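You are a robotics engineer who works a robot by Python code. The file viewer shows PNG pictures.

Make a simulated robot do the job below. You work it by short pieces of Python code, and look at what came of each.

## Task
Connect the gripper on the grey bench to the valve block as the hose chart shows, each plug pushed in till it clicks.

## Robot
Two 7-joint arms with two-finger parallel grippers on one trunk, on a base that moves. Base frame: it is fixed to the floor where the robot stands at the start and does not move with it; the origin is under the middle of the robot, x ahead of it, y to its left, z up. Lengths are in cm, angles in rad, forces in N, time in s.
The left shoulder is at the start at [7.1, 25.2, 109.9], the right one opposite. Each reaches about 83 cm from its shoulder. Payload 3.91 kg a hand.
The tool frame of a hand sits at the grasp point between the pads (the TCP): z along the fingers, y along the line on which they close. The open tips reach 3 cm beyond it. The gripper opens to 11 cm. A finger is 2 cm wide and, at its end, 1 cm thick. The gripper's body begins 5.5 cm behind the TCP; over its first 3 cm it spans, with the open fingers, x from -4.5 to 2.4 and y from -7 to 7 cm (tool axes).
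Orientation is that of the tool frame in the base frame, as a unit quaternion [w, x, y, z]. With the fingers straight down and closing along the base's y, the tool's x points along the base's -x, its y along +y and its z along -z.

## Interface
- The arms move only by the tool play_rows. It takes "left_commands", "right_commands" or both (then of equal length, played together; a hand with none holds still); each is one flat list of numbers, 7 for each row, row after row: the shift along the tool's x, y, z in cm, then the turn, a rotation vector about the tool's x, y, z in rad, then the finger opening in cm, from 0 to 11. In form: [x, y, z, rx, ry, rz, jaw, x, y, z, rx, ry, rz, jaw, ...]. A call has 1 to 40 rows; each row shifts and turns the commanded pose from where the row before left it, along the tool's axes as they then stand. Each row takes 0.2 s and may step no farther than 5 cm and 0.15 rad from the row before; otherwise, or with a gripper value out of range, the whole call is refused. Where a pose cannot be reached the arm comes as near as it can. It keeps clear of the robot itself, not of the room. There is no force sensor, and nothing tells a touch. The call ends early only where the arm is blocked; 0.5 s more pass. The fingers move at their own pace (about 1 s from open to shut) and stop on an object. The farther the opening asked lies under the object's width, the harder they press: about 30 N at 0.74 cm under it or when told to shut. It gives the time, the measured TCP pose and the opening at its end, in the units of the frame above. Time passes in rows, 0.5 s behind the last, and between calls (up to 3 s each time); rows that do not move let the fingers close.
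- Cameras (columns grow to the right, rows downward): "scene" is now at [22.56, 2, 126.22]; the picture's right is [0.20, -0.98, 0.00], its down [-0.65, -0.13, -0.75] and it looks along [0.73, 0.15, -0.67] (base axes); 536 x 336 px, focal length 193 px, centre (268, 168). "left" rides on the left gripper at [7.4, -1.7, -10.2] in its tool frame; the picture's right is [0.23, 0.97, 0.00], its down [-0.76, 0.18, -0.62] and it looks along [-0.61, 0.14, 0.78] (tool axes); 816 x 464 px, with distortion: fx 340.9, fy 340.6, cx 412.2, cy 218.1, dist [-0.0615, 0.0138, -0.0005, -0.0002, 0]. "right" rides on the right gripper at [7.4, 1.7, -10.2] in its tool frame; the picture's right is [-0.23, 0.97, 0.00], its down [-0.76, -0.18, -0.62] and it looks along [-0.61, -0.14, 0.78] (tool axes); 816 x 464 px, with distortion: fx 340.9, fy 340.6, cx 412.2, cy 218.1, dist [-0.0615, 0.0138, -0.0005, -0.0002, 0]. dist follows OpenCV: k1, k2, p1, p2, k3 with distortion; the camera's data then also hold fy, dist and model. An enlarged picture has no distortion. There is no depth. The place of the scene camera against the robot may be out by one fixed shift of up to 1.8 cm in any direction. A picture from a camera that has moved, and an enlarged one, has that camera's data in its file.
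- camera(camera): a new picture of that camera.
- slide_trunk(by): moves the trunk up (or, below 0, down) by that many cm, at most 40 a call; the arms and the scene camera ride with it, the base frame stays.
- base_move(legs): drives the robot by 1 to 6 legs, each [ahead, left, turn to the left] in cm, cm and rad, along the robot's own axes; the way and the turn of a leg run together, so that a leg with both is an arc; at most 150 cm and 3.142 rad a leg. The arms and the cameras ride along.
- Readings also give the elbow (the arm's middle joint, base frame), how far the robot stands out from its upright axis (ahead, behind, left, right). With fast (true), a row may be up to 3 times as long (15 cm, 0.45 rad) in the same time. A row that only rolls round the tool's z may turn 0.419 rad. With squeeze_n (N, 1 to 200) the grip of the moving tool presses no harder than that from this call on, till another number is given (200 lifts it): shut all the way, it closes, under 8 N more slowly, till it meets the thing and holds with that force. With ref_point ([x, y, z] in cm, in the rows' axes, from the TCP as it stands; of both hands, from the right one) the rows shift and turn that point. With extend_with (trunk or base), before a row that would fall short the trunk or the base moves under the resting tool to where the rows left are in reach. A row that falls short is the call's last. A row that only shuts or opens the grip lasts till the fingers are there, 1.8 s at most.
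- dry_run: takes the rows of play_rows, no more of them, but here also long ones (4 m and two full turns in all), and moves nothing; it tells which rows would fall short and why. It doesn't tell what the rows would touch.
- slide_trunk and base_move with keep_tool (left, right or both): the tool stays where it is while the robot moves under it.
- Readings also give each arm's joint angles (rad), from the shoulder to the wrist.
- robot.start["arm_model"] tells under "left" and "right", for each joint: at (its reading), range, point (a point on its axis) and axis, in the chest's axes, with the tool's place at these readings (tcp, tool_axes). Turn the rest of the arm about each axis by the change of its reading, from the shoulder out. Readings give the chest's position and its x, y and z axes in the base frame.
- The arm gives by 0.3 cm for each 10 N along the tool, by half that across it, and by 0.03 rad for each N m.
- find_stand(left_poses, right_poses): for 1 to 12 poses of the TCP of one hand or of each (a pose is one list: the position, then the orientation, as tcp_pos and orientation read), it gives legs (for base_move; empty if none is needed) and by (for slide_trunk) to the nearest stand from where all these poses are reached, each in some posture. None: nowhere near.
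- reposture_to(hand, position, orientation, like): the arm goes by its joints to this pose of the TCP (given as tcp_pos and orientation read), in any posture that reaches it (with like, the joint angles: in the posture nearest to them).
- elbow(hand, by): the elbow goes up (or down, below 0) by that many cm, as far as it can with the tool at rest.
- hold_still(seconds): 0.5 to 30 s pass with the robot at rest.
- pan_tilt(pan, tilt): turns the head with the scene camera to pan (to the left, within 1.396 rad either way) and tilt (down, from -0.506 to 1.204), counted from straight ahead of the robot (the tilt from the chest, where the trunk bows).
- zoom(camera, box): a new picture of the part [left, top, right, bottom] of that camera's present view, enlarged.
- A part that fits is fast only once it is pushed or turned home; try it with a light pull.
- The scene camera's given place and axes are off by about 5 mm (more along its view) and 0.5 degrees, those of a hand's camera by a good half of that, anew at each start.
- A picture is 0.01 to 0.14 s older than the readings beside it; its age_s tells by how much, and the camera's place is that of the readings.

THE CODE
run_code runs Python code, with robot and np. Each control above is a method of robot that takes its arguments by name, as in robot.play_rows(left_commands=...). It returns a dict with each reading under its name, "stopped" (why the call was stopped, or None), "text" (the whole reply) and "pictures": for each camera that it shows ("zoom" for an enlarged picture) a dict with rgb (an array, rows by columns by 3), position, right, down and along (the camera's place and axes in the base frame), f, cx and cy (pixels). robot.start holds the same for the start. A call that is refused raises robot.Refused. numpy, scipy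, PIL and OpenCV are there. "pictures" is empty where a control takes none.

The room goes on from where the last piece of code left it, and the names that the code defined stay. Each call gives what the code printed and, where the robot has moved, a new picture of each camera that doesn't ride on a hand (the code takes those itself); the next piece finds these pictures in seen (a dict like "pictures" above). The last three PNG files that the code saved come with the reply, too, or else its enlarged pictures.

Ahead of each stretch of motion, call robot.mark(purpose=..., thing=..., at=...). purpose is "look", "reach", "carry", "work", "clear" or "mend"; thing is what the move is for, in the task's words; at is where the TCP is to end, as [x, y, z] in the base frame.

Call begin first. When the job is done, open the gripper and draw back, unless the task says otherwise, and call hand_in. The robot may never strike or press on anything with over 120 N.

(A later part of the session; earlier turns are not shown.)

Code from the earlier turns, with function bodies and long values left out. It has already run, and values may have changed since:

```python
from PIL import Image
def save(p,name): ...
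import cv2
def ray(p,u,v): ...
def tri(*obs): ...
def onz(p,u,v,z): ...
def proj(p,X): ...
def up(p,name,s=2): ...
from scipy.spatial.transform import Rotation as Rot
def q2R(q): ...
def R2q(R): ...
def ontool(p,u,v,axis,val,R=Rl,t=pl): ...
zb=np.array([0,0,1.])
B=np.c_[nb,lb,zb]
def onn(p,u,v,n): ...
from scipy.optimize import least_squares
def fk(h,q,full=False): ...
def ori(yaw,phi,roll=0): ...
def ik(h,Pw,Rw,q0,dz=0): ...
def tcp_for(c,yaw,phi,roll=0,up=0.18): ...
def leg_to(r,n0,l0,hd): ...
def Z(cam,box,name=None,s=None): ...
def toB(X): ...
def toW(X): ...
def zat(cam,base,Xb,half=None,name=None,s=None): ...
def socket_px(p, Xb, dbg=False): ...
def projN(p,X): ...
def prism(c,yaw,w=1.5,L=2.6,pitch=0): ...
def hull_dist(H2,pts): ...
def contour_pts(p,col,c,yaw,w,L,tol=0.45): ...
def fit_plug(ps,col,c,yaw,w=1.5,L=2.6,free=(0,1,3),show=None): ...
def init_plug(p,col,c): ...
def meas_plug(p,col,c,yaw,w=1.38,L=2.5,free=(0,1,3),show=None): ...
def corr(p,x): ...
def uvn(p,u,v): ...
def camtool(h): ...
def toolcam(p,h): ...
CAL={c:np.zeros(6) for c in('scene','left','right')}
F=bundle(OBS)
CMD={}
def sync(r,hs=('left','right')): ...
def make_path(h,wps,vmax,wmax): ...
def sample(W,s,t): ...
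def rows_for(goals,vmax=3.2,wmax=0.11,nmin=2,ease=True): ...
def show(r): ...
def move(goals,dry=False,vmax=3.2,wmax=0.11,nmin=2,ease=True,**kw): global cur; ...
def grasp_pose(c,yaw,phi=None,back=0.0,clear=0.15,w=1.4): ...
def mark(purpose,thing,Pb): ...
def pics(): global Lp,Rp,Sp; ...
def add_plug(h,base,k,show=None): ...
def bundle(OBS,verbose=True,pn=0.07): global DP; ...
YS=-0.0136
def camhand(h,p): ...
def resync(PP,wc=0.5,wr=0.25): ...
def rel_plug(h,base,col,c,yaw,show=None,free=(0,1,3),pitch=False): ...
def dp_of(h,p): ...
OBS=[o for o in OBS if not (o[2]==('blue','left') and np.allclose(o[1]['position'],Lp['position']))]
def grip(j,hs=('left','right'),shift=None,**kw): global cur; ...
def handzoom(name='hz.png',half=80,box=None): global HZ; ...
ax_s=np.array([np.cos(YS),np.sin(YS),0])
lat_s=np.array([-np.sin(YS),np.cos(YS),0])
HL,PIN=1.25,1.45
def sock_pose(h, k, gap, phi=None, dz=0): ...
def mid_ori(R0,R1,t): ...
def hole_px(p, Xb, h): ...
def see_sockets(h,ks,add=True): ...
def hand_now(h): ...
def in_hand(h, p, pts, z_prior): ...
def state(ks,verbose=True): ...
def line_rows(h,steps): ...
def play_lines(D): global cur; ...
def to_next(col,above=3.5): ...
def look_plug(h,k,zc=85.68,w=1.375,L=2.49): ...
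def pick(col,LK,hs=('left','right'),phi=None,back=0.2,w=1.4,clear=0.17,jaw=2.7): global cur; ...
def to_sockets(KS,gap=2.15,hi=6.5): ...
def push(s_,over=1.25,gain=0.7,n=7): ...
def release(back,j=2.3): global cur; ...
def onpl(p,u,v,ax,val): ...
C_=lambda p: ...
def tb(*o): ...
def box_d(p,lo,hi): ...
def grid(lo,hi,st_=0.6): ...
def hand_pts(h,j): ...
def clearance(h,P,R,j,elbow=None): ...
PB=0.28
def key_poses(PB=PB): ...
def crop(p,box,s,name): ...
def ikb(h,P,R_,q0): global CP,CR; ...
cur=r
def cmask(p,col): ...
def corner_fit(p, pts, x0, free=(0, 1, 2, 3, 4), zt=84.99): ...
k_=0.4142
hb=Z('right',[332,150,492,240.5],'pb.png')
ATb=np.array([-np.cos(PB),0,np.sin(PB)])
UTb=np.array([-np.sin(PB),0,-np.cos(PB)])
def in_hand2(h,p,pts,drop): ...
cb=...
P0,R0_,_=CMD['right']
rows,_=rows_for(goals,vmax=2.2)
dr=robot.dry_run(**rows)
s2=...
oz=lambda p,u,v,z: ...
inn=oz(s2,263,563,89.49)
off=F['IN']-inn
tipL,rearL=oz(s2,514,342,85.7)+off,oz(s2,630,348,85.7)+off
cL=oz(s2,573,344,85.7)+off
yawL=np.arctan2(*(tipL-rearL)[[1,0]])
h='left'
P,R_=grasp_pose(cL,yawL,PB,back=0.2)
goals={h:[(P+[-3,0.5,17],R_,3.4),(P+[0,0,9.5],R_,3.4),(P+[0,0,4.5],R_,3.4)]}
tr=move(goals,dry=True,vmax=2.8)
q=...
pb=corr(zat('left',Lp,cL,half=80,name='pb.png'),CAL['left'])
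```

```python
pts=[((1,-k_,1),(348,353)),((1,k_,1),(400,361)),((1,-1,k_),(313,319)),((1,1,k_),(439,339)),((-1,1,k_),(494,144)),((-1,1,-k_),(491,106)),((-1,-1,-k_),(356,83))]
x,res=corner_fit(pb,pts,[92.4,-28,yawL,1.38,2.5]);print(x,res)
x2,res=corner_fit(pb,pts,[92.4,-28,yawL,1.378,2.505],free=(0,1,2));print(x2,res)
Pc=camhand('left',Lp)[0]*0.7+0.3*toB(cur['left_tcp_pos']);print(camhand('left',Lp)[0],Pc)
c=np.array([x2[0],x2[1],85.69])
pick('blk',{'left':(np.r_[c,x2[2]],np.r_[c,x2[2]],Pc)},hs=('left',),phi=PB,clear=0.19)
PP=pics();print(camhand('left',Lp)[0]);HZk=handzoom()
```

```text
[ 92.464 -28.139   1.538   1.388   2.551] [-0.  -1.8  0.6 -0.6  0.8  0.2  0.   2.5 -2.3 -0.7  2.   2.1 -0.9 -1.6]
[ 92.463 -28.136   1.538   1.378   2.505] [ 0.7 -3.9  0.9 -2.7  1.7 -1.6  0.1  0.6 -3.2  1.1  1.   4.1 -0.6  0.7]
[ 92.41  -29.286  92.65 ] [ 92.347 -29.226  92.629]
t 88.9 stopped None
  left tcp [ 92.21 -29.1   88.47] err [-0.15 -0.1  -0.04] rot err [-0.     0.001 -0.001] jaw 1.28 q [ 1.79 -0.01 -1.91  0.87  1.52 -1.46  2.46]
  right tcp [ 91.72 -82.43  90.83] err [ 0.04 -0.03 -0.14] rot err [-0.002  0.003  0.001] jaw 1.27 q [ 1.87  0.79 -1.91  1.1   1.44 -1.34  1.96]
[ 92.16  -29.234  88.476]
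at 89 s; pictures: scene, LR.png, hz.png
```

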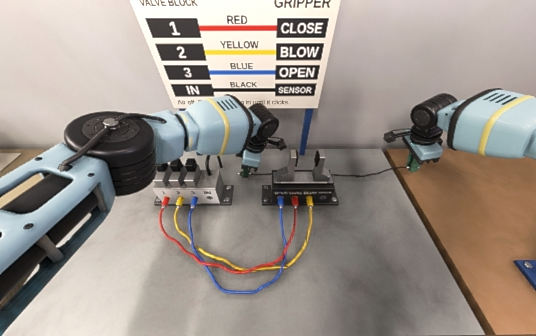

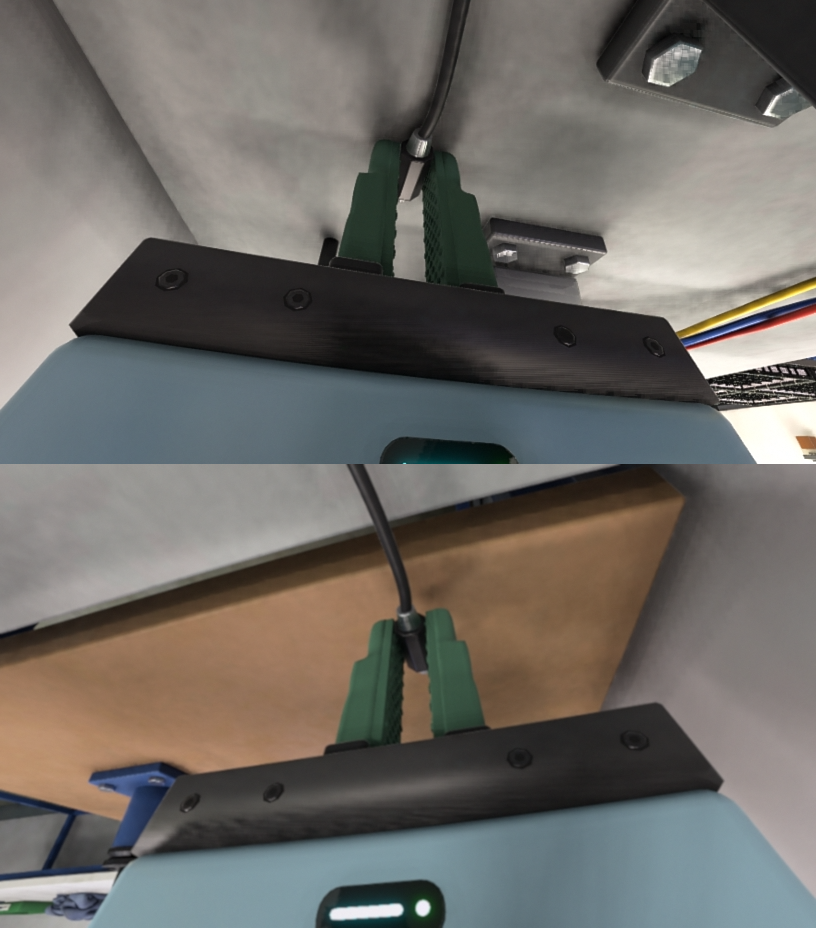

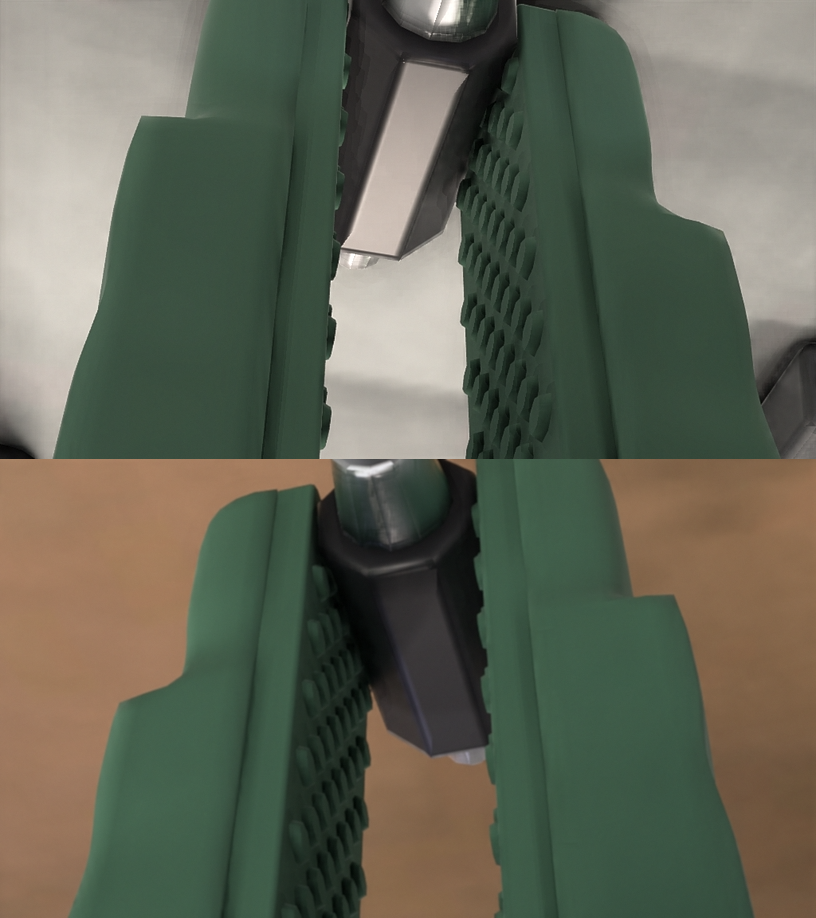

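```python
cl=in_hand2('left',HZk['left'],[((1,0.285,0.69),(399,261)),((1,0.69,0.285),(444,231)),((-1,-0.285,0.69),(402,59)),((-1,0.285,0.69),(470,69))],88.46-85.69);print(cl)
CT={'left':cl[:2].mean(0),'right':cb[:2].mean(0)};print(CT)
PL0,RL0,_=CMD['left'];PR0,RR0,_=CMD['right']
goals={'left':[(PL0+[-0.1,0,3],RL0,0),(np.array([91,-28.6,103.]),RL0,0),(np.array([88.5,-28.0,114.]),RL0,0)],
       'right':[(PR0+[0,0.7,0.8],RR0,0),(np.array([90.8,-81.0,103.]),RR0,0),(np.array([88.5,-80.4,114.]),RR0,0)]}
rows,tr=rows_for(goals,vmax=2.8);dr=robot.dry_run(**rows);print(dr['text'])
print([round(float(np.linalg.norm((a_+Ra@CT['left'])-(b_+Rb@CT['right']))),1) for a_,Ra,b_,Rb in zip(tr['left'][0],tr['left'][1],tr['right'][0],tr['right'][1])])
print([clearance('left',Pi,Ri,1.3)[0] for Pi,Ri in zip(*tr['left'][:2])])
if 'every row is in reach' in dr['text']:
    mark('carry','black sensor lead',goals['left'][-1][0])
    move(goals,vmax=2.8)
    PP=pics();up(Sp,'S.png')
```

```text
[[-0.211  0.015  2.943]
 [-0.158 -0.003  2.928]
 [-0.206  0.057  2.942]
 [-0.163  0.029  2.929]]
{'left': array([-0.185,  0.006,  2.935]), 'right': array([-0.344, -0.001,  2.721])}
every row is in reach
[55.5, 55.3, 54.8, 54.6, 54.5, 54.5, 54.5, 54.5, 54.4, 54.4, 54.4, 54.5, 54.5]
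[(2.9, 'wrist', 'chart'), (2.9, 'wrist', 'chart'), (3.0, 'wrist', 'chart'), (3.0, 'body', 'chart'), (3.2, 'body', 'chart'), (3.4, 'body', 'chart'), (3.8, 'body', 'chart'), (4.2, 'body', 'chart'), (4.6, 'body', 'chart'), (5.2, 'body', 'chart'), (5.8, 'body', 'chart'), (6.3, 'body', 'chart'), (6.5, 'body', 'chart')]
t 91.8 stopped None
  left tcp [ 88.5  -27.85 113.74] err [ 0.    0.15 -0.26] rot err [ 0.002  0.002 -0.001] jaw 1.28 q [ 2.22  0.15 -1.74  1.19  1.75 -1.82  2.54]
  right tcp [ 88.9  -80.52 114.21] err [ 0.4  -0.12  0.21] rot err [-0.003  0.004 -0.001] jaw 1.27 q [ 2.29  0.87 -1.84  1.31  1.54 -1.79  1.97]
at 92 s; pictures: scene, LR.png, S.png
```

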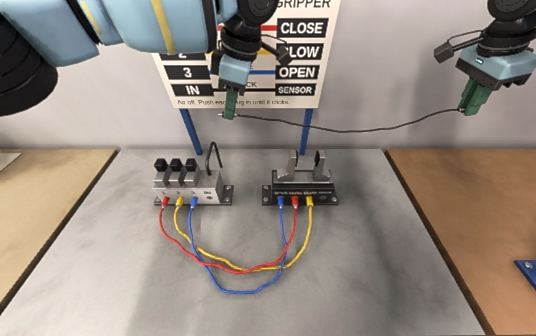

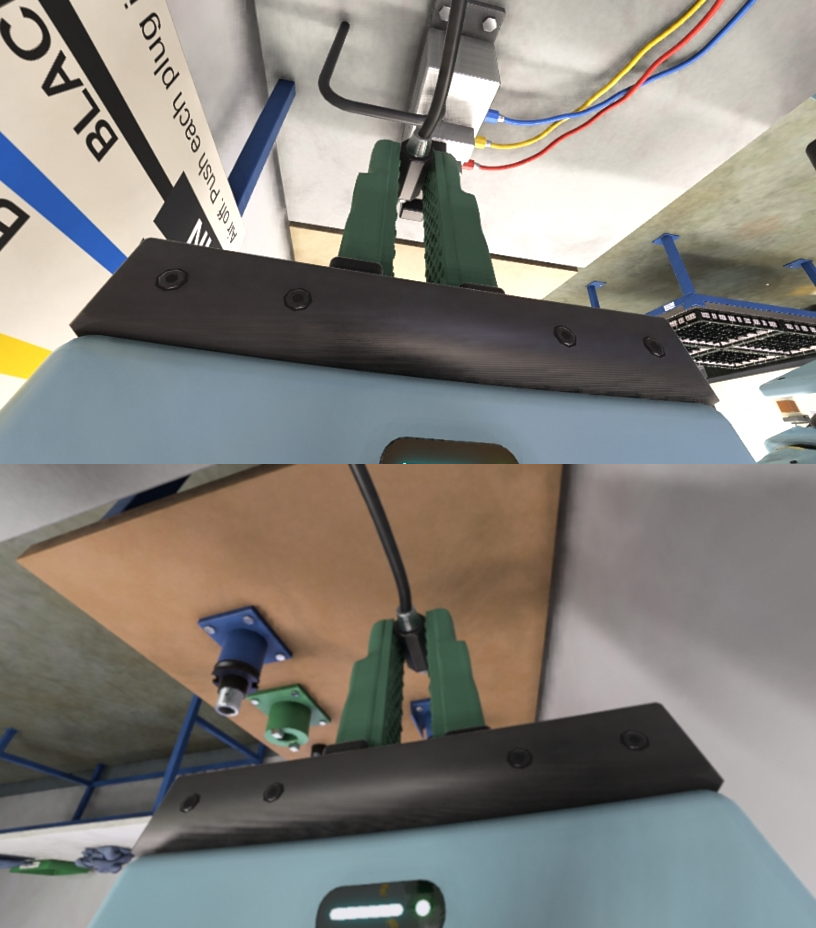

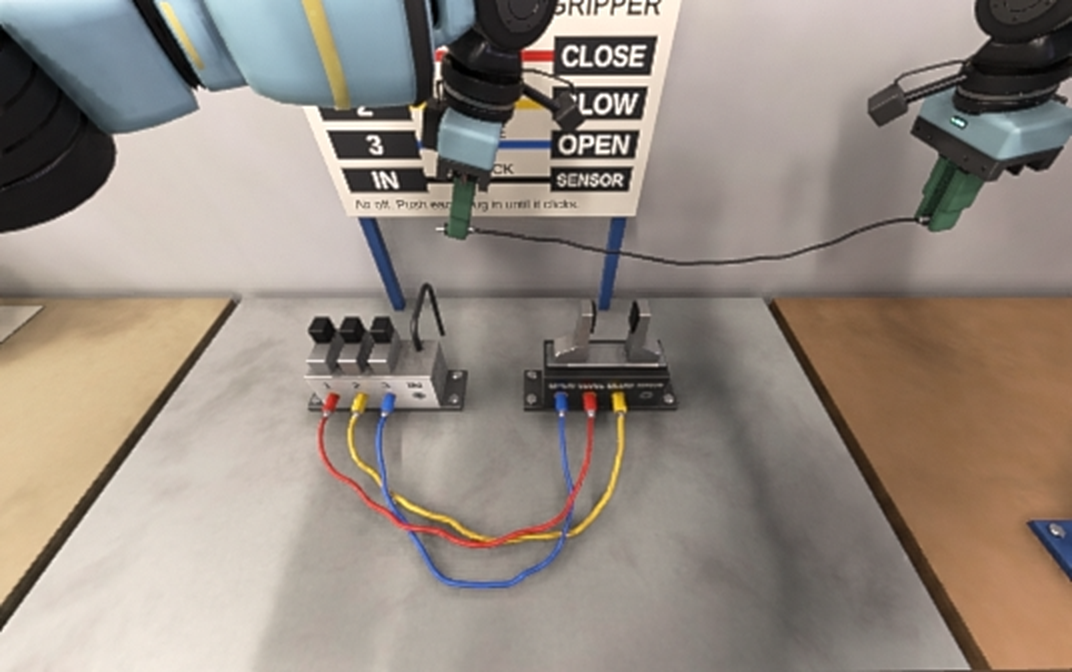

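```python
print([onn(C_(Sp),u/2,v/2,88.5).round(1) for u,v in[(580,247),(650,259),(700,263),(780,257)]])
AT=ATb
KS={'left':'IN','right':'SENSOR'};goals={}
for h,k in KS.items():
    P,R_=sock_pose(h,k,1.75,phi=PB);P0,R0_=CMD[h][:2];Pa=P-ax_s*2.4+zb*0.9
    P1=P0+[-11,1.5,0.3]
    P2=np.array([71.0,P1[1]+0.72*(P[1]-P1[1]),104.])
    goals[h]=[(P1,R0_,0),(P2,mid_ori(R0_,R_,0.62),0),(Pa,R_,0),(P,R_,0)]
rows,tr=rows_for(goals);dr=robot.dry_run(**rows);print(dr['text'],len(rows['left_commands'])//7)
for h in KS: print([clearance(h,Pi,Ri,1.3)[0] for Pi,Ri in zip(*tr[h][:2])][::2], clearance(h,*goals[h][-1][:2],1.3),clearance(h,goals[h][-1][0]+ax_s*1.9,R_,1.3))
```

```text
[array([ 88.5, -41.3, 109. ]), array([ 88.5, -49.9, 107.1]), array([ 88.5, -56.2, 106.4]), array([ 88.5, -65.6, 107.2])]
every row is in reach 21
[(6.5, 'body', 'chart'), (10.7, 'body', 'chart'), (13.9, 'fing', 'loop'), (14.4, 'fing', 'loop'), (13.9, 'fing', 'loop'), (13.0, 'fing', 'sol'), (11.8, 'fing', 'sol'), (9.9, 'fing', 'vbody'), (7.3, 'fing', 'vbody'), (5.6, 'fing', 'vbody'), (3.3, 'fing', 'vbody')] [(2.1, 'fing', 'vbody'), (3.1, 'box', 'valves'), (3.7, 'fing', 'valves')] [(0.2, 'fing', 'vbody'), (1.8, 'fing', 'valves'), (1.9, 'box', 'sol')]
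[(11.9, 'body', 'wall'), (16.1, 'body', 'wall'), (22.1, 'body', 'wall'), (22.2, 'cam', 'jawR'), (20.0, 'cam', 'jawR'), (17.4, 'body', 'jawR'), (13.7, 'body', 'jawR'), (10.4, 'fing', 'gbody'), (6.9, 'fing', 'gbody'), (5.4, 'fing', 'gbody'), (3.4, 'fing', 'gbody')] [(2.2, 'fing', 'gbody'), (3.4, 'box', 'jawR'), (3.6, 'box', 'jawbase')] [(0.3, 'fing', 'gbody'), (1.5, 'box', 'jawR'), (1.8, 'fing', 'gplate')]
at 92 s; pictures: scene
```

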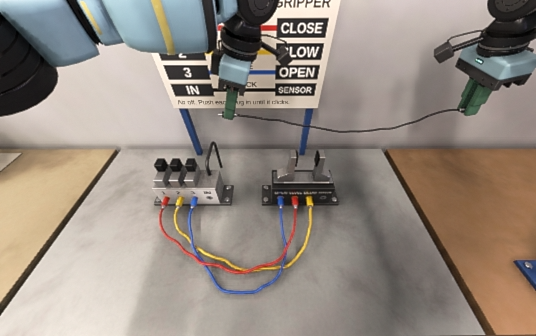

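```python
mark('carry','black sensor lead',goals['left'][-1][0])
move(goals)
PP=pics();HZk1=handzoom();resync(PP,0,0)
```

```text
t 96.5 stopped None
  left tcp [ 76.23 -19.4   92.18] err [-0.16  0.   -0.08] rot err [-0.001  0.004 -0.006] jaw 1.28 q [ 2.04  0.69 -2.07  2.16  1.13 -1.16  1.58]
  right tcp [ 76.01 -51.25  91.71] err [ 0.12  0.12 -0.29] rot err [0.004 0.002 0.001] jaw 1.27 q [ 1.95  0.68 -1.98  2.15  1.09 -1.22  1.6 ]
left cam-cmd [-0.11 -0.19 -0.07] [ 0.     0.004 -0.005] read-cmd [-0.16  0.   -0.08] [-0.001  0.004 -0.006]
right cam-cmd [ 0.29  0.09 -0.23] [0.005 0.    0.002] read-cmd [ 0.12  0.12 -0.29] [0.004 0.002 0.001]
at 97 s; pictures: scene, LR.png, hz.png
```

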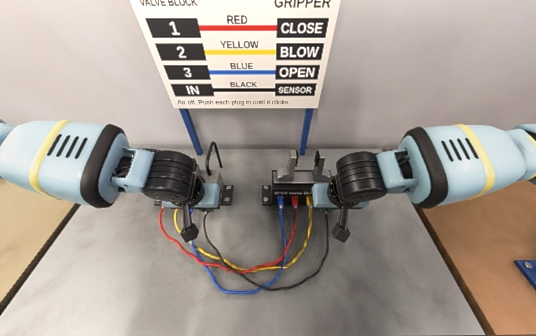

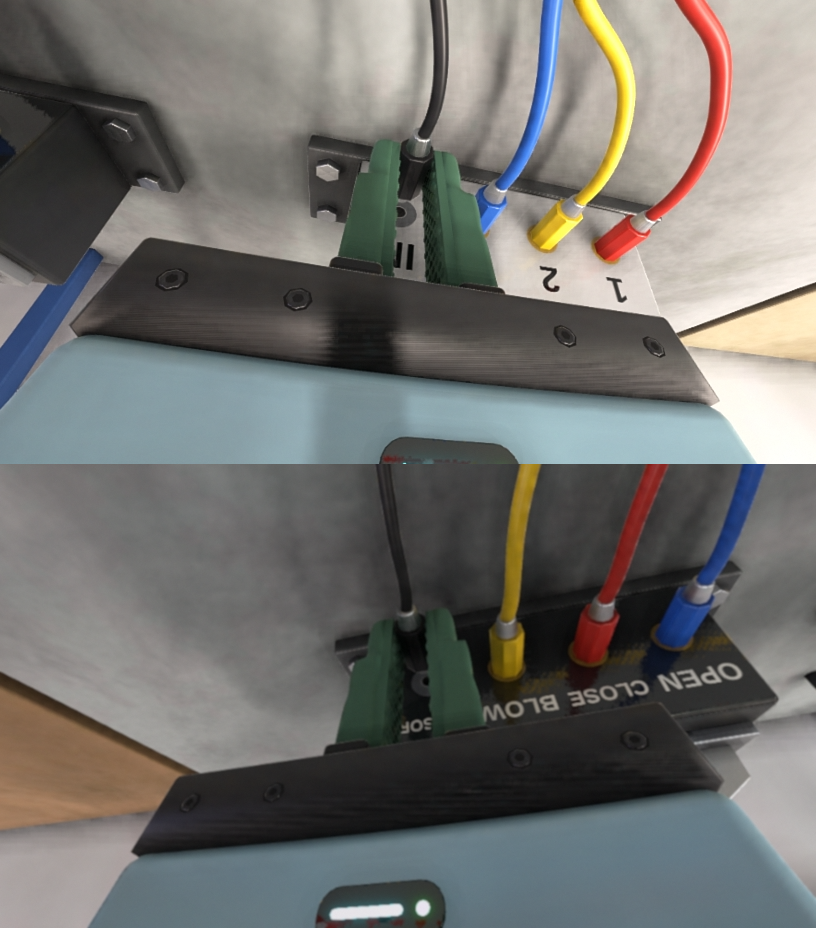

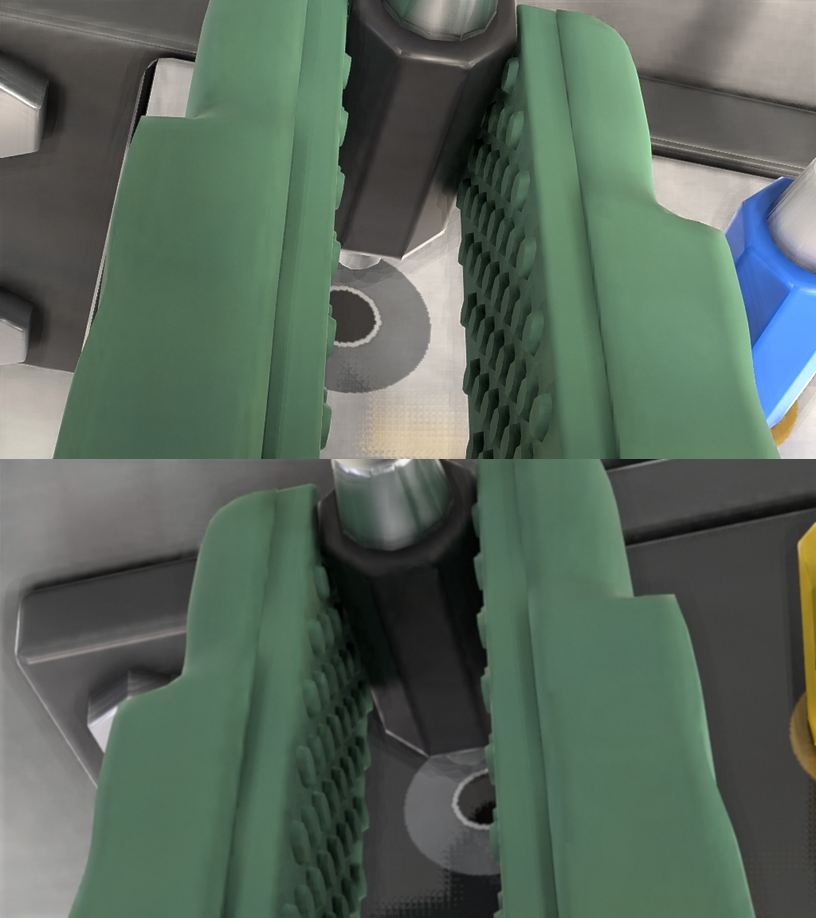

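```python
from scipy.ndimage import map_coordinates
def ring_edges(p,c,R0,dr=0.22,angs=np.arange(0,360,4),minstep=8):
    im=cv2.GaussianBlur(np.asarray(p['rgb']).astype(np.float32),(0,0),1.2);out=[]
    rs=np.linspace(R0-dr,R0+dr,61)
    for a_ in np.radians(angs):
        X=c+np.outer(rs,np.cos(a_)*lat_s+np.sin(a_)*zb);uv=projN(p,X@B.T)
        if uv.min()<2 or uv[:,0].max()>im.shape[1]-3 or uv[:,1].max()>im.shape[0]-3: continue
        v=np.stack([map_coordinates(im[...,k],[uv[:,1],uv[:,0]],order=1) for k in range(3)],1)
        if ((v[:,1]-np.maximum(v[:,0],v[:,2]))>6).any(): continue
        g=np.linalg.norm(v[4:]-v[:-4],axis=1);i=np.argmax(g)
        if g[i]>minstep and 0<i<len(g)-1:
            t=i+2+0.5*(g[i-1]-g[i+1])/(g[i-1]-2*g[i]+g[i+1]);out.append([np.interp(t,np.arange(61),uv[:,0]),np.interp(t,np.arange(61),uv[:,1])])
    return np.array(out)
def on_panel(p,uv,c):
    d=np.array(p['along'])+np.outer((uv[:,0]-p['cx'])/p['f'],p['right'])+np.outer((uv[:,1]-p['cy'])/p['f'],p['down']);d=d@B;o=toB(p['position'])
    X=o+d*(((c-o)@ax_s)/(d@ax_s))[:,None]-c;return np.c_[X@lat_s,X[:,2]]
def circ(p,c,R0,**kw):
    cc=c.copy()
    for dr in(0.3,0.15,0.1):
        uv=ring_edges(p,cc,R0,dr,**kw);Q=on_panel(p,uv,c)
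        s=least_squares(lambda x:np.linalg.norm(Q-x[:2],axis=1)-x[2],[0,0,R0],loss='cauchy',f_scale=0.01);cc=c+lat_s*s.x[0]+zb*s.x[1]
    return s.x,uv[np.abs(s.fun)<0.025],np.median(np.abs(s.fun))
for o in [o for o in OBS if o[2] in('IN','SENSOR') and o[0]!='scene'][-14::2]:
    x,uv,e_=circ(corr(o[1],CAL[o[0]]+dp_of(o[0],o[1])),F[o[2]],0.9);print(o[0],o[2],x,len(uv),round(e_,4))
RG={}
for h,k in KS.items():
    x,uv,e_=circ(corr(HZk1[h],CAL[h]),F[k],0.9);print('now',h,x,len(uv),round(e_,4));RG[h]=uv
NB={}
for h,lst in(('left',[('red','1')]),('right',[('red','CLOSE'),('blue','OPEN')])):
    NB[h]=[]
    for col,k in lst:
        c=F[k]-ax_s*1.25;p=corr(zat(h,PP[h],c,half=70),CAL[h]);x,e_=fit_plug([p],col,c,YS,1.378,2.5,(1,2),show='fit_%s_%s.png'%(h,col));print(h,col,x[:3]-c,e_);NB[h].append((p,c,x[:3]))
```

```text
right SENSOR [0.039 0.011 0.906] 90 0.0024
right SENSOR [0.053 0.017 0.903] 90 0.0022
right SENSOR [0.044 0.005 0.906] 90 0.0025
left IN [0.013 0.016 0.906] 90 0.0026
left IN [0.033 0.015 0.9  ] 90 0.0023
left IN [0.043 0.01  0.903] 90 0.0028
left IN [0.038 0.009 0.901] 90 0.0024
now left [-0.132 -0.008  0.898] 45 0.0024
now right [0.16  0.03  0.901] 36 0.002
left red [ 0.    -0.141 -0.018] 0.012676965013051756
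right red [0.    0.123 0.04 ] 0.010270156251116505
right blue [0.    0.106 0.03 ] 0.009830561326801546
at 97 s; pictures: fit_left_red.png, fit_right_red.png, fit_right_blue.png
```

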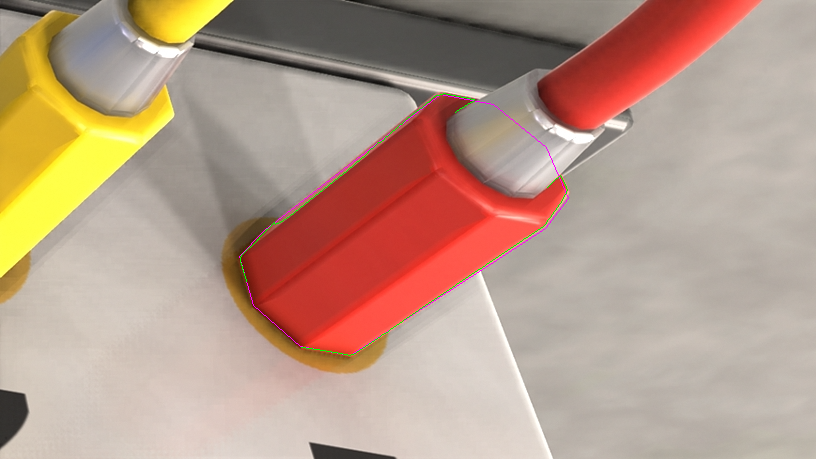

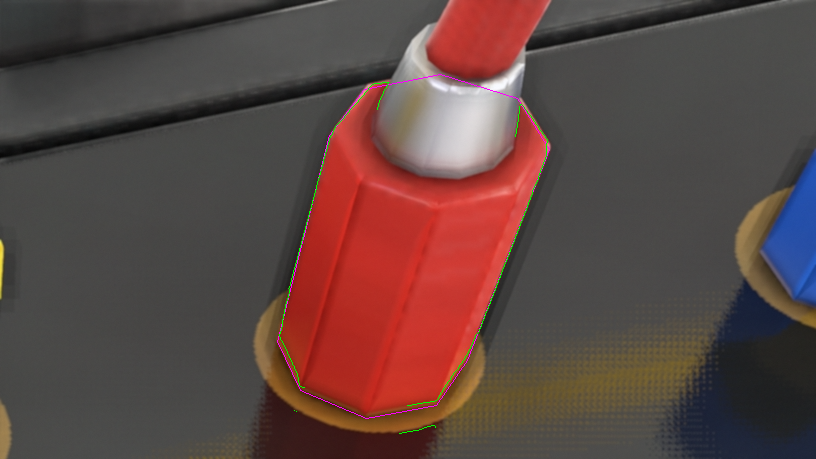

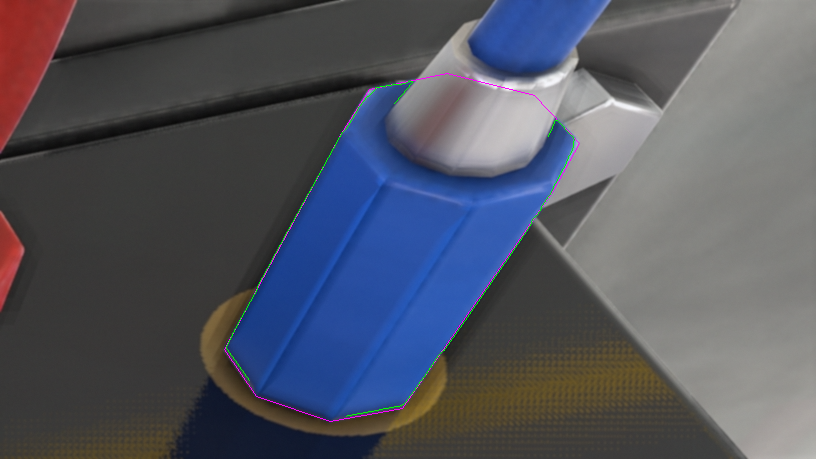

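```python
def ring_state(HZ,KS,verbose=True):
    out={}
    for h,k in KS.items():
        x,uv,e_=circ(corr(HZ[h],CAL[h]),F[k],0.9);Pc,Rc=camhand(h,HZ[h])
        tip=Pc+Rc@(CT[h]+ATb*(HL+0.8));face=Pc+Rc@(CT[h]+ATb*HL);S=F[k]+lat_s*(x[0]-0.02)+zb*(x[1]-0.01)
        out[h]=np.array([(S-face)@ax_s,(S-tip)@lat_s,(S-tip)[2]])
        if verbose: print(h,'ring',x,len(uv),'gap,lat,up',out[h],'hand-cmd',Pc-CMD[h][0],'axis',Rc@ATb)
    return out
print(in_hand2('left',HZk1['left'],[((1,0.285,0.69),(400,261)),((1,0.69,0.285),(445,231))],88.46-85.69))
print(in_hand2('right',HZk1['right'],[((1,-0.285,0.69),(430,297)),((1,-0.69,0.285),(387,269))],88.21-85.69))
s_=ring_state(HZk1,KS)
```

```text
[[-0.208  0.024  2.942]
 [-0.156  0.006  2.927]]
[[-0.356 -0.019  2.725]
 [-0.328 -0.001  2.716]]
left ring [-0.132 -0.008  0.898] 45 gap,lat,up [1.865 0.057 0.061] hand-cmd [-0.105 -0.192 -0.066] axis [ 1.    -0.019 -0.004]
right ring [0.16  0.03  0.901] 36 gap,lat,up [1.466 0.027 0.247] hand-cmd [ 0.286  0.091 -0.228] axis [ 1.    -0.012 -0.   ]
at 97 s; pictures: none, as the robot has not moved
```

```python
mark('work','black plugs in IN and SENSOR',CMD['left'][0]+ax_s*s_['left'][0])
play_lines({h:[(ax_s*(s_[h][0]-1.25)+lat_s*s_[h][1]*0.8+zb*s_[h][2]*0.9)/2]*2 for h in KS})
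PP=pics();HZk2=handzoom();s_=ring_state(HZk2,KS)
```

```text
t 97.2 stopped None
  left tcp [ 76.96 -19.34  92.21] err [-0.05  0.03 -0.11] rot err [-0.001  0.004 -0.006] jaw 1.28 q [ 2.04  0.69 -2.06  2.13  1.14 -1.15  1.56]
  right tcp [ 76.25 -51.39  92.17] err [ 0.15 -0.04 -0.05] rot err [ 0.004  0.001 -0.001] jaw 1.27 q [ 1.96  0.68 -1.98  2.15  1.1  -1.23  1.59]
left ring [-0.085 -0.074  0.903] 31 gap,lat,up [ 1.108 -0.047 -0.034] hand-cmd [ 0.036 -0.094 -0.094] axis [ 1.    -0.016 -0.004]
right ring [-0.09   0.046  0.917] 29 gap,lat,up [ 1.457  0.04  -0.181] hand-cmd [ 0.072 -0.177 -0.009] axis [ 1.    -0.016  0.001]
at 97 s; pictures: scene, LR.png, hz.png
```

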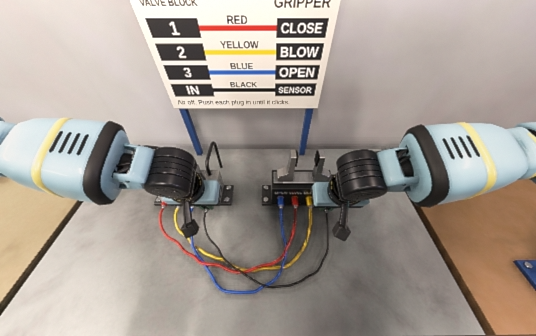

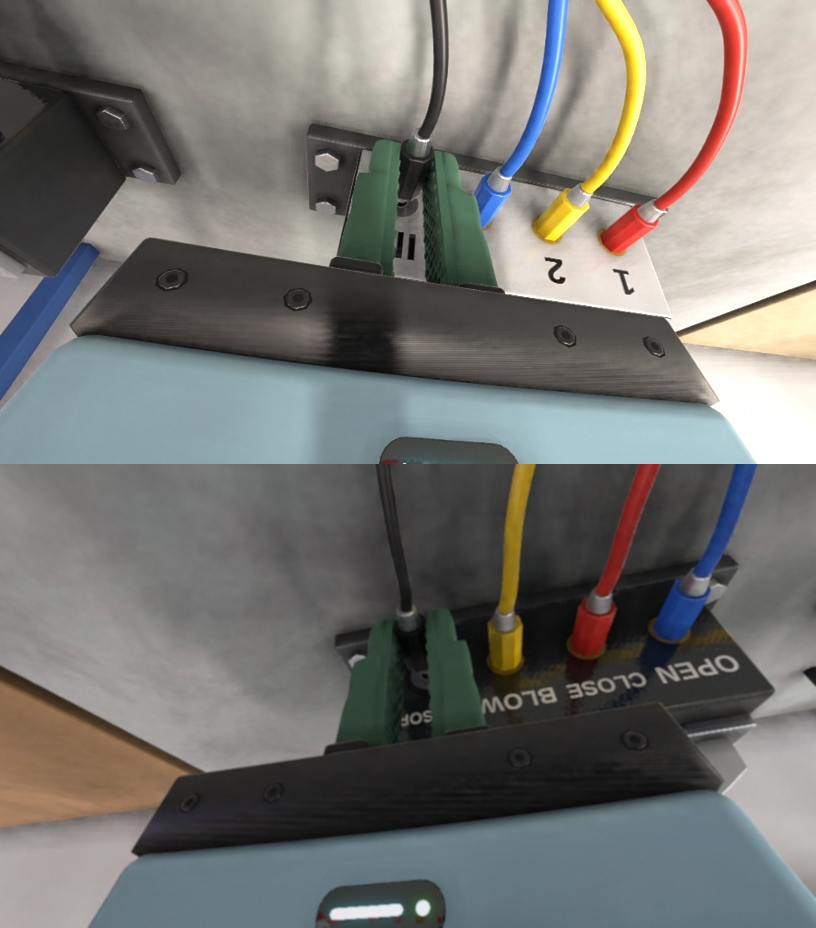

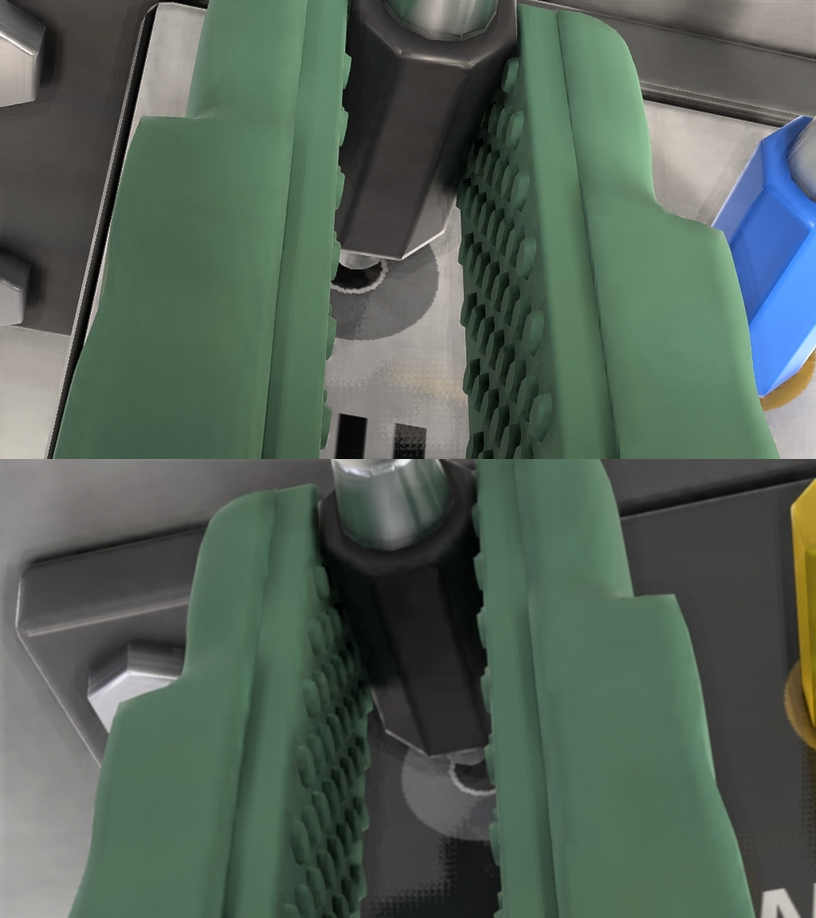

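```python
def multi_ring(h,HZh,k,others):
    views=[(corr(HZh,CAL[h]),k)]+[(corr(zat(h,PP[h],F[o],half=60),CAL[h]),o) for o in others]
    data=[]
    base=F['SENSOR'] if h=='right' else F['IN']
    for p,kk in views:
        angs=np.arange(0,360,4) if kk==k else np.arange(-10,190,3)
        x,uv,e_=circ(p,F[kk],0.9,angs=angs);print('  ',kk,x,len(uv),round(e_,4))
        if len(uv)>12: data.append((p,base+lat_s*round(((F[kk]-base)@lat_s)/4)*4,uv))
    def f(t):
        out=[]
        for p,c,uv in data:
            q=dict(p);q['position']=p['position']+toW(t[:3]);Rz=Rot.from_rotvec(toW([t[3],0,t[4]])).as_matrix()
            for a_ in('right','down','along'): q[a_]=Rz@p[a_]
            out+=list((np.linalg.norm(on_panel(q,uv,c),axis=1)-0.902)/0.015)
        return np.r_[out,t[:3]/0.2,t[3:]/0.002]
    s=least_squares(f,np.zeros(5),loss='soft_l1');t=s.x;sd=np.sqrt(np.diag(np.linalg.inv(s.jac.T@s.jac)))
    q=dict(HZh);q['position']=HZh['position']+toW(t[:3]);Rz=Rot.from_rotvec(toW([t[3],0,t[4]])).as_matrix()
    for a_ in('right','down','along'): q[a_]=Rz@HZh[a_]
    Pc,Rc=camhand(h,q);tip=Pc+Rc@(CT[h]+ATb*(HL+0.8));face=Pc+Rc@(CT[h]+ATb*HL);S=base-lat_s*0.02-zb*0.01
    o=np.array([(S-face)@ax_s,(S-tip)@lat_s,(S-tip)[2]]);print(h,'shift',t,'sd',sd,'gap,lat,up',o);return o
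s_={'left':multi_ring('left',HZk2['left'],'IN',['2','1']),'right':multi_ring('right',HZk2['right'],'SENSOR',['BLOW','CLOSE','OPEN'])}
Image.new('RGB',(8,8)).save('x.png')
```

```text
IN [-0.085 -0.074  0.903] 31 0.0018
   2 [ 0.033 -0.158  0.843] 26 0.0239
   1 [-0.159 -0.083  0.907] 56 0.0021
left shift [ 0.483 -0.558 -0.266  0.025  0.035] sd [0.117 0.118 0.086 0.005 0.007] gap,lat,up [ 0.693 -0.133  0.259]
   SENSOR [-0.09   0.046  0.917] 29 0.0016
   BLOW [-0.117  0.056  0.908] 64 0.002
   CLOSE [-0.12   0.061  0.907] 61 0.0024
   OPEN [-0.126  0.067  0.904] 56 0.0022
right shift [-0.03   0.122 -0.042 -0.002  0.   ] sd [0.009 0.021 0.007 0.001 0.001] gap,lat,up [ 1.488  0.018 -0.188]
at 97 s; pictures: x.png
```

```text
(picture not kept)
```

```python
play_lines({'right':[ax_s*0.35-zb*0.14+lat_s*0.02],'left':[-zb*0.03-lat_s*0.03]})
PP=pics()
s_={'left':multi_ring('left',(HZk3:=handzoom())['left'],'IN',['1']),'right':multi_ring('right',HZk3['right'],'SENSOR',['BLOW','CLOSE','OPEN'])}
```

```text
t 97.9 stopped None
  left tcp [ 76.97 -19.33  92.23] err [-0.04  0.07 -0.06] rot err [-0.001  0.004 -0.006] jaw 1.28 q [ 2.04  0.69 -2.06  2.13  1.14 -1.15  1.56]
  right tcp [ 76.6  -51.33  91.99] err [ 0.15  0.   -0.09] rot err [ 0.005 -0.001  0.001] jaw 1.27 q [ 1.96  0.68 -1.98  2.13  1.11 -1.22  1.59]
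   IN [-0.087 -0.081  0.903] 30 0.0013
   1 [-0.159 -0.089  0.906] 55 0.0019
left shift [-0.093  0.07   0.15   0.    -0.   ] sd [0.026 0.03  0.019 0.001 0.002] gap,lat,up [ 1.198 -0.046 -0.123]
   SENSOR [-0.062  0.036  0.916] 31 0.0027
   BLOW [-0.101  0.049  0.905] 64 0.002
   CLOSE [-0.112  0.06   0.905] 61 0.0024
   OPEN [-0.128  0.073  0.902] 56 0.0025
right shift [-0.06   0.118 -0.009 -0.003  0.   ] sd [0.009 0.021 0.007 0.001 0.001] gap,lat,up [ 1.104 -0.118 -0.049]
at 98 s; pictures: scene, LR.png, hz.png
```

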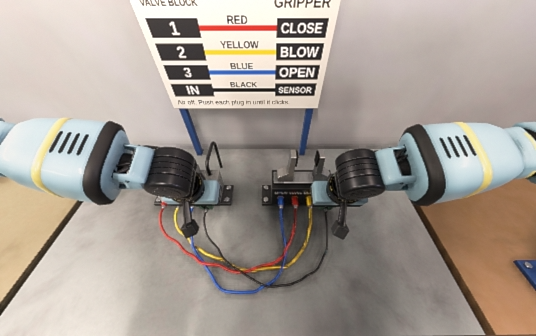

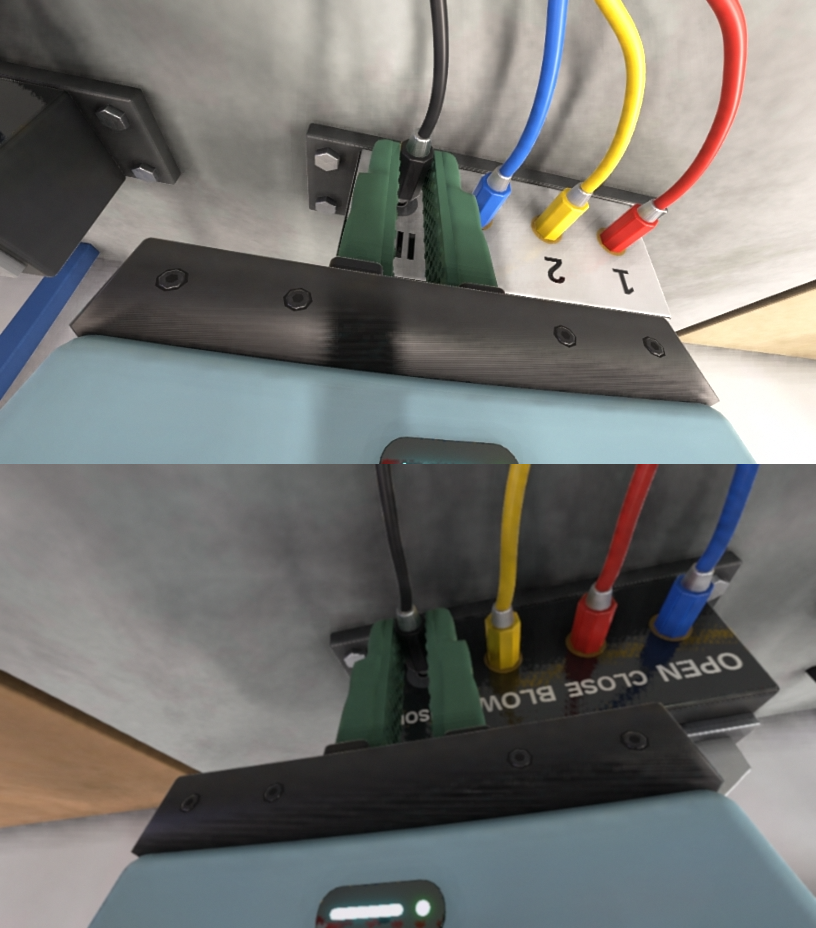

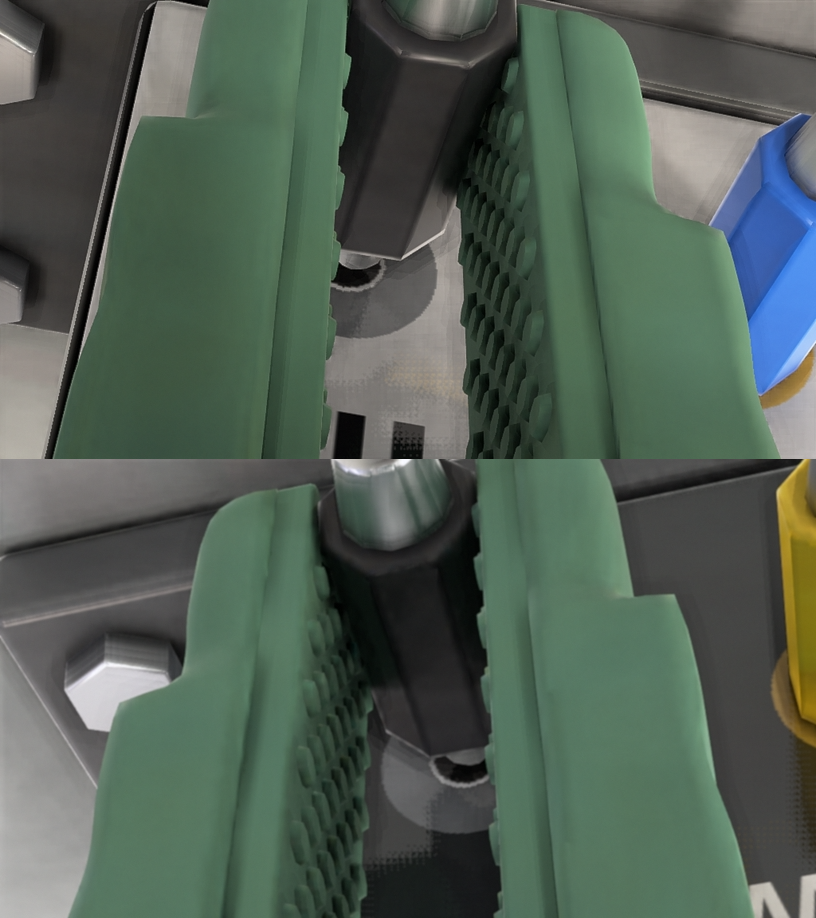

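```python
D={}
for h,(g,la,upv) in s_.items():
    D[h]=[ax_s*0.1+lat_s*la*0.9+zb*upv*0.9]+[ax_s*(g-0.1+0.2)/4]*4
play_lines(D)
PP=pics()
s_={'left':multi_ring('left',(HZk4:=handzoom())['left'],'IN',['1']),'right':multi_ring('right',HZk4['right'],'SENSOR',['BLOW','CLOSE','OPEN'])}
```

```text
t 99.1 stopped None
  left tcp [ 77.81 -19.29  92.31] err [-0.6   0.17  0.13] rot err [ 0.001  0.016 -0.002] jaw 1.28 q [ 2.03  0.67 -2.07  2.09  1.18 -1.13  1.52]
  right tcp [ 77.2  -51.34  92.02] err [-0.56  0.12 -0.02] rot err [0.006 0.013 0.003] jaw 1.27 q [ 1.94  0.67 -1.97  2.09  1.13 -1.2   1.54]
   IN [-0.073 -0.044  0.921] 24 0.0019
   1 [-0.02  -0.06   0.915] 57 0.0021
left shift [ 0.021  0.076  0.009  0.001 -0.002] sd [0.031 0.035 0.025 0.002 0.002] gap,lat,up [ 0.544 -0.014 -0.065]
   SENSOR [-0.076  0.146  0.909] 22 0.0019
   BLOW [-0.151  0.157  0.897] 64 0.002
   CLOSE [-0.2    0.161  0.895] 62 0.0028
   OPEN [-0.272 -0.01   0.875] 30 0.0206
right shift [-0.197  0.042 -0.017  0.005  0.002] sd [0.016 0.04  0.012 0.002 0.002] gap,lat,up [ 0.585 -0.038 -0.02 ]
at 99 s; pictures: scene, LR.png, hz.png
```

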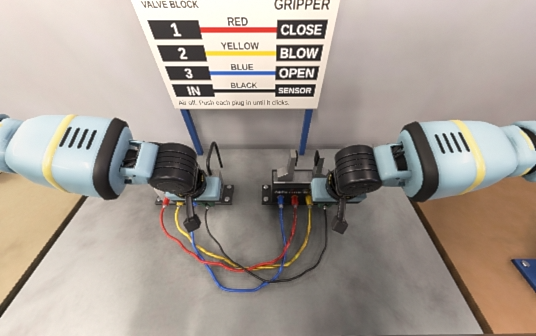

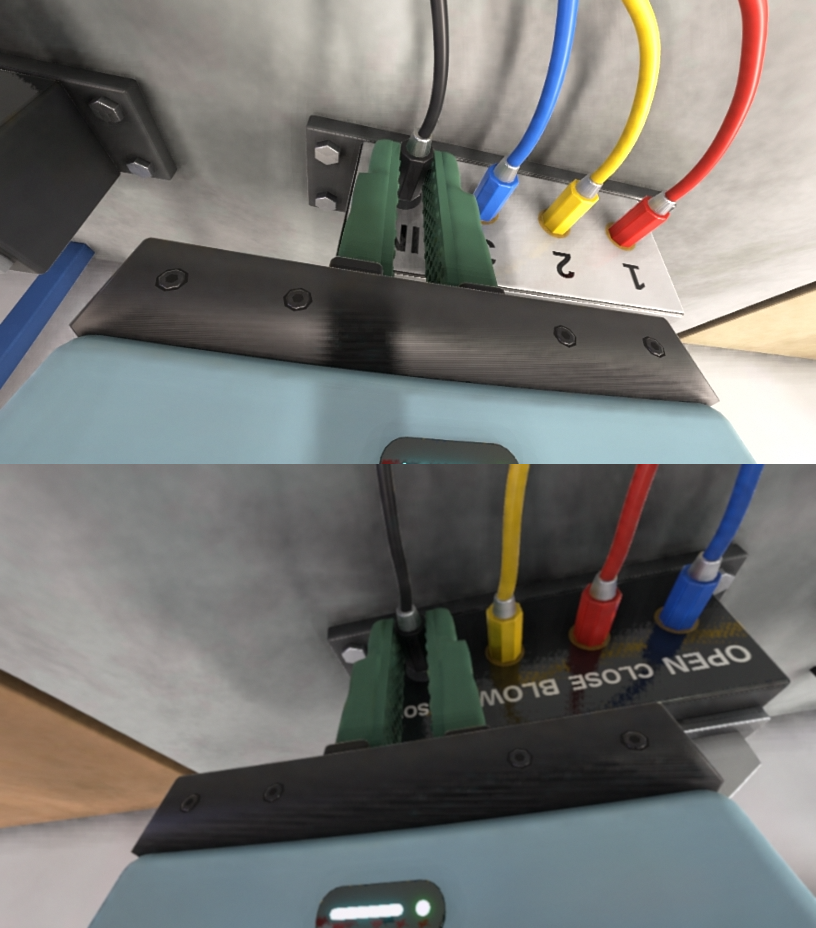

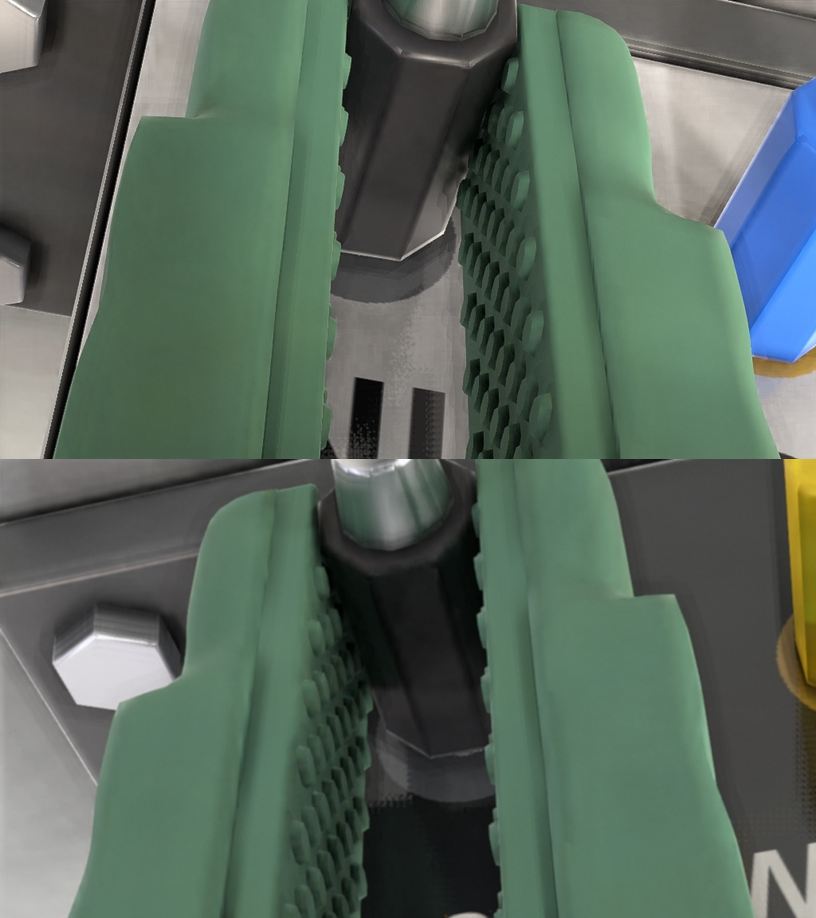

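```python
play_lines({h:[ax_s*0.28]*4+[np.zeros(3)] for h in KS})
PP=pics()
s_={'left':multi_ring('left',(HZk5:=handzoom())['left'],'IN',['1']),'right':multi_ring('right',HZk5['right'],'SENSOR',['BLOW','CLOSE'])}
```

```text
t 100.2 stopped None
  left tcp [ 78.09 -19.41  92.33] err [-1.43  0.07  0.15] rot err [-0.001  0.025 -0.007] jaw 1.28 q [ 2.03  0.66 -2.06  2.05  1.2  -1.13  1.49]
  right tcp [ 77.61 -51.4   92.03] err [-1.26  0.07 -0.01] rot err [0.005 0.021 0.005] jaw 1.27 q [ 1.94  0.67 -1.96  2.06  1.16 -1.2   1.51]
   IN [-0.026 -0.121  0.937] 19 0.0027
   1 [-0.036 -0.097  0.911] 55 0.0021
left shift [-0.035  0.013  0.115  0.    -0.001] sd [0.026 0.03  0.023 0.001 0.002] gap,lat,up [ 0.083 -0.019 -0.018]
   SENSOR [0.015 0.138 0.931] 19 0.0022
   BLOW [-0.048  0.163  0.9  ] 64 0.0021
   CLOSE [-0.079  0.162  0.899] 61 0.0025
right shift [-0.108  0.039 -0.078 -0.001  0.   ] sd [0.015 0.03  0.011 0.001 0.002] gap,lat,up [ 0.059 -0.043 -0.015]
at 100 s; pictures: scene, LR.png, hz.png
```

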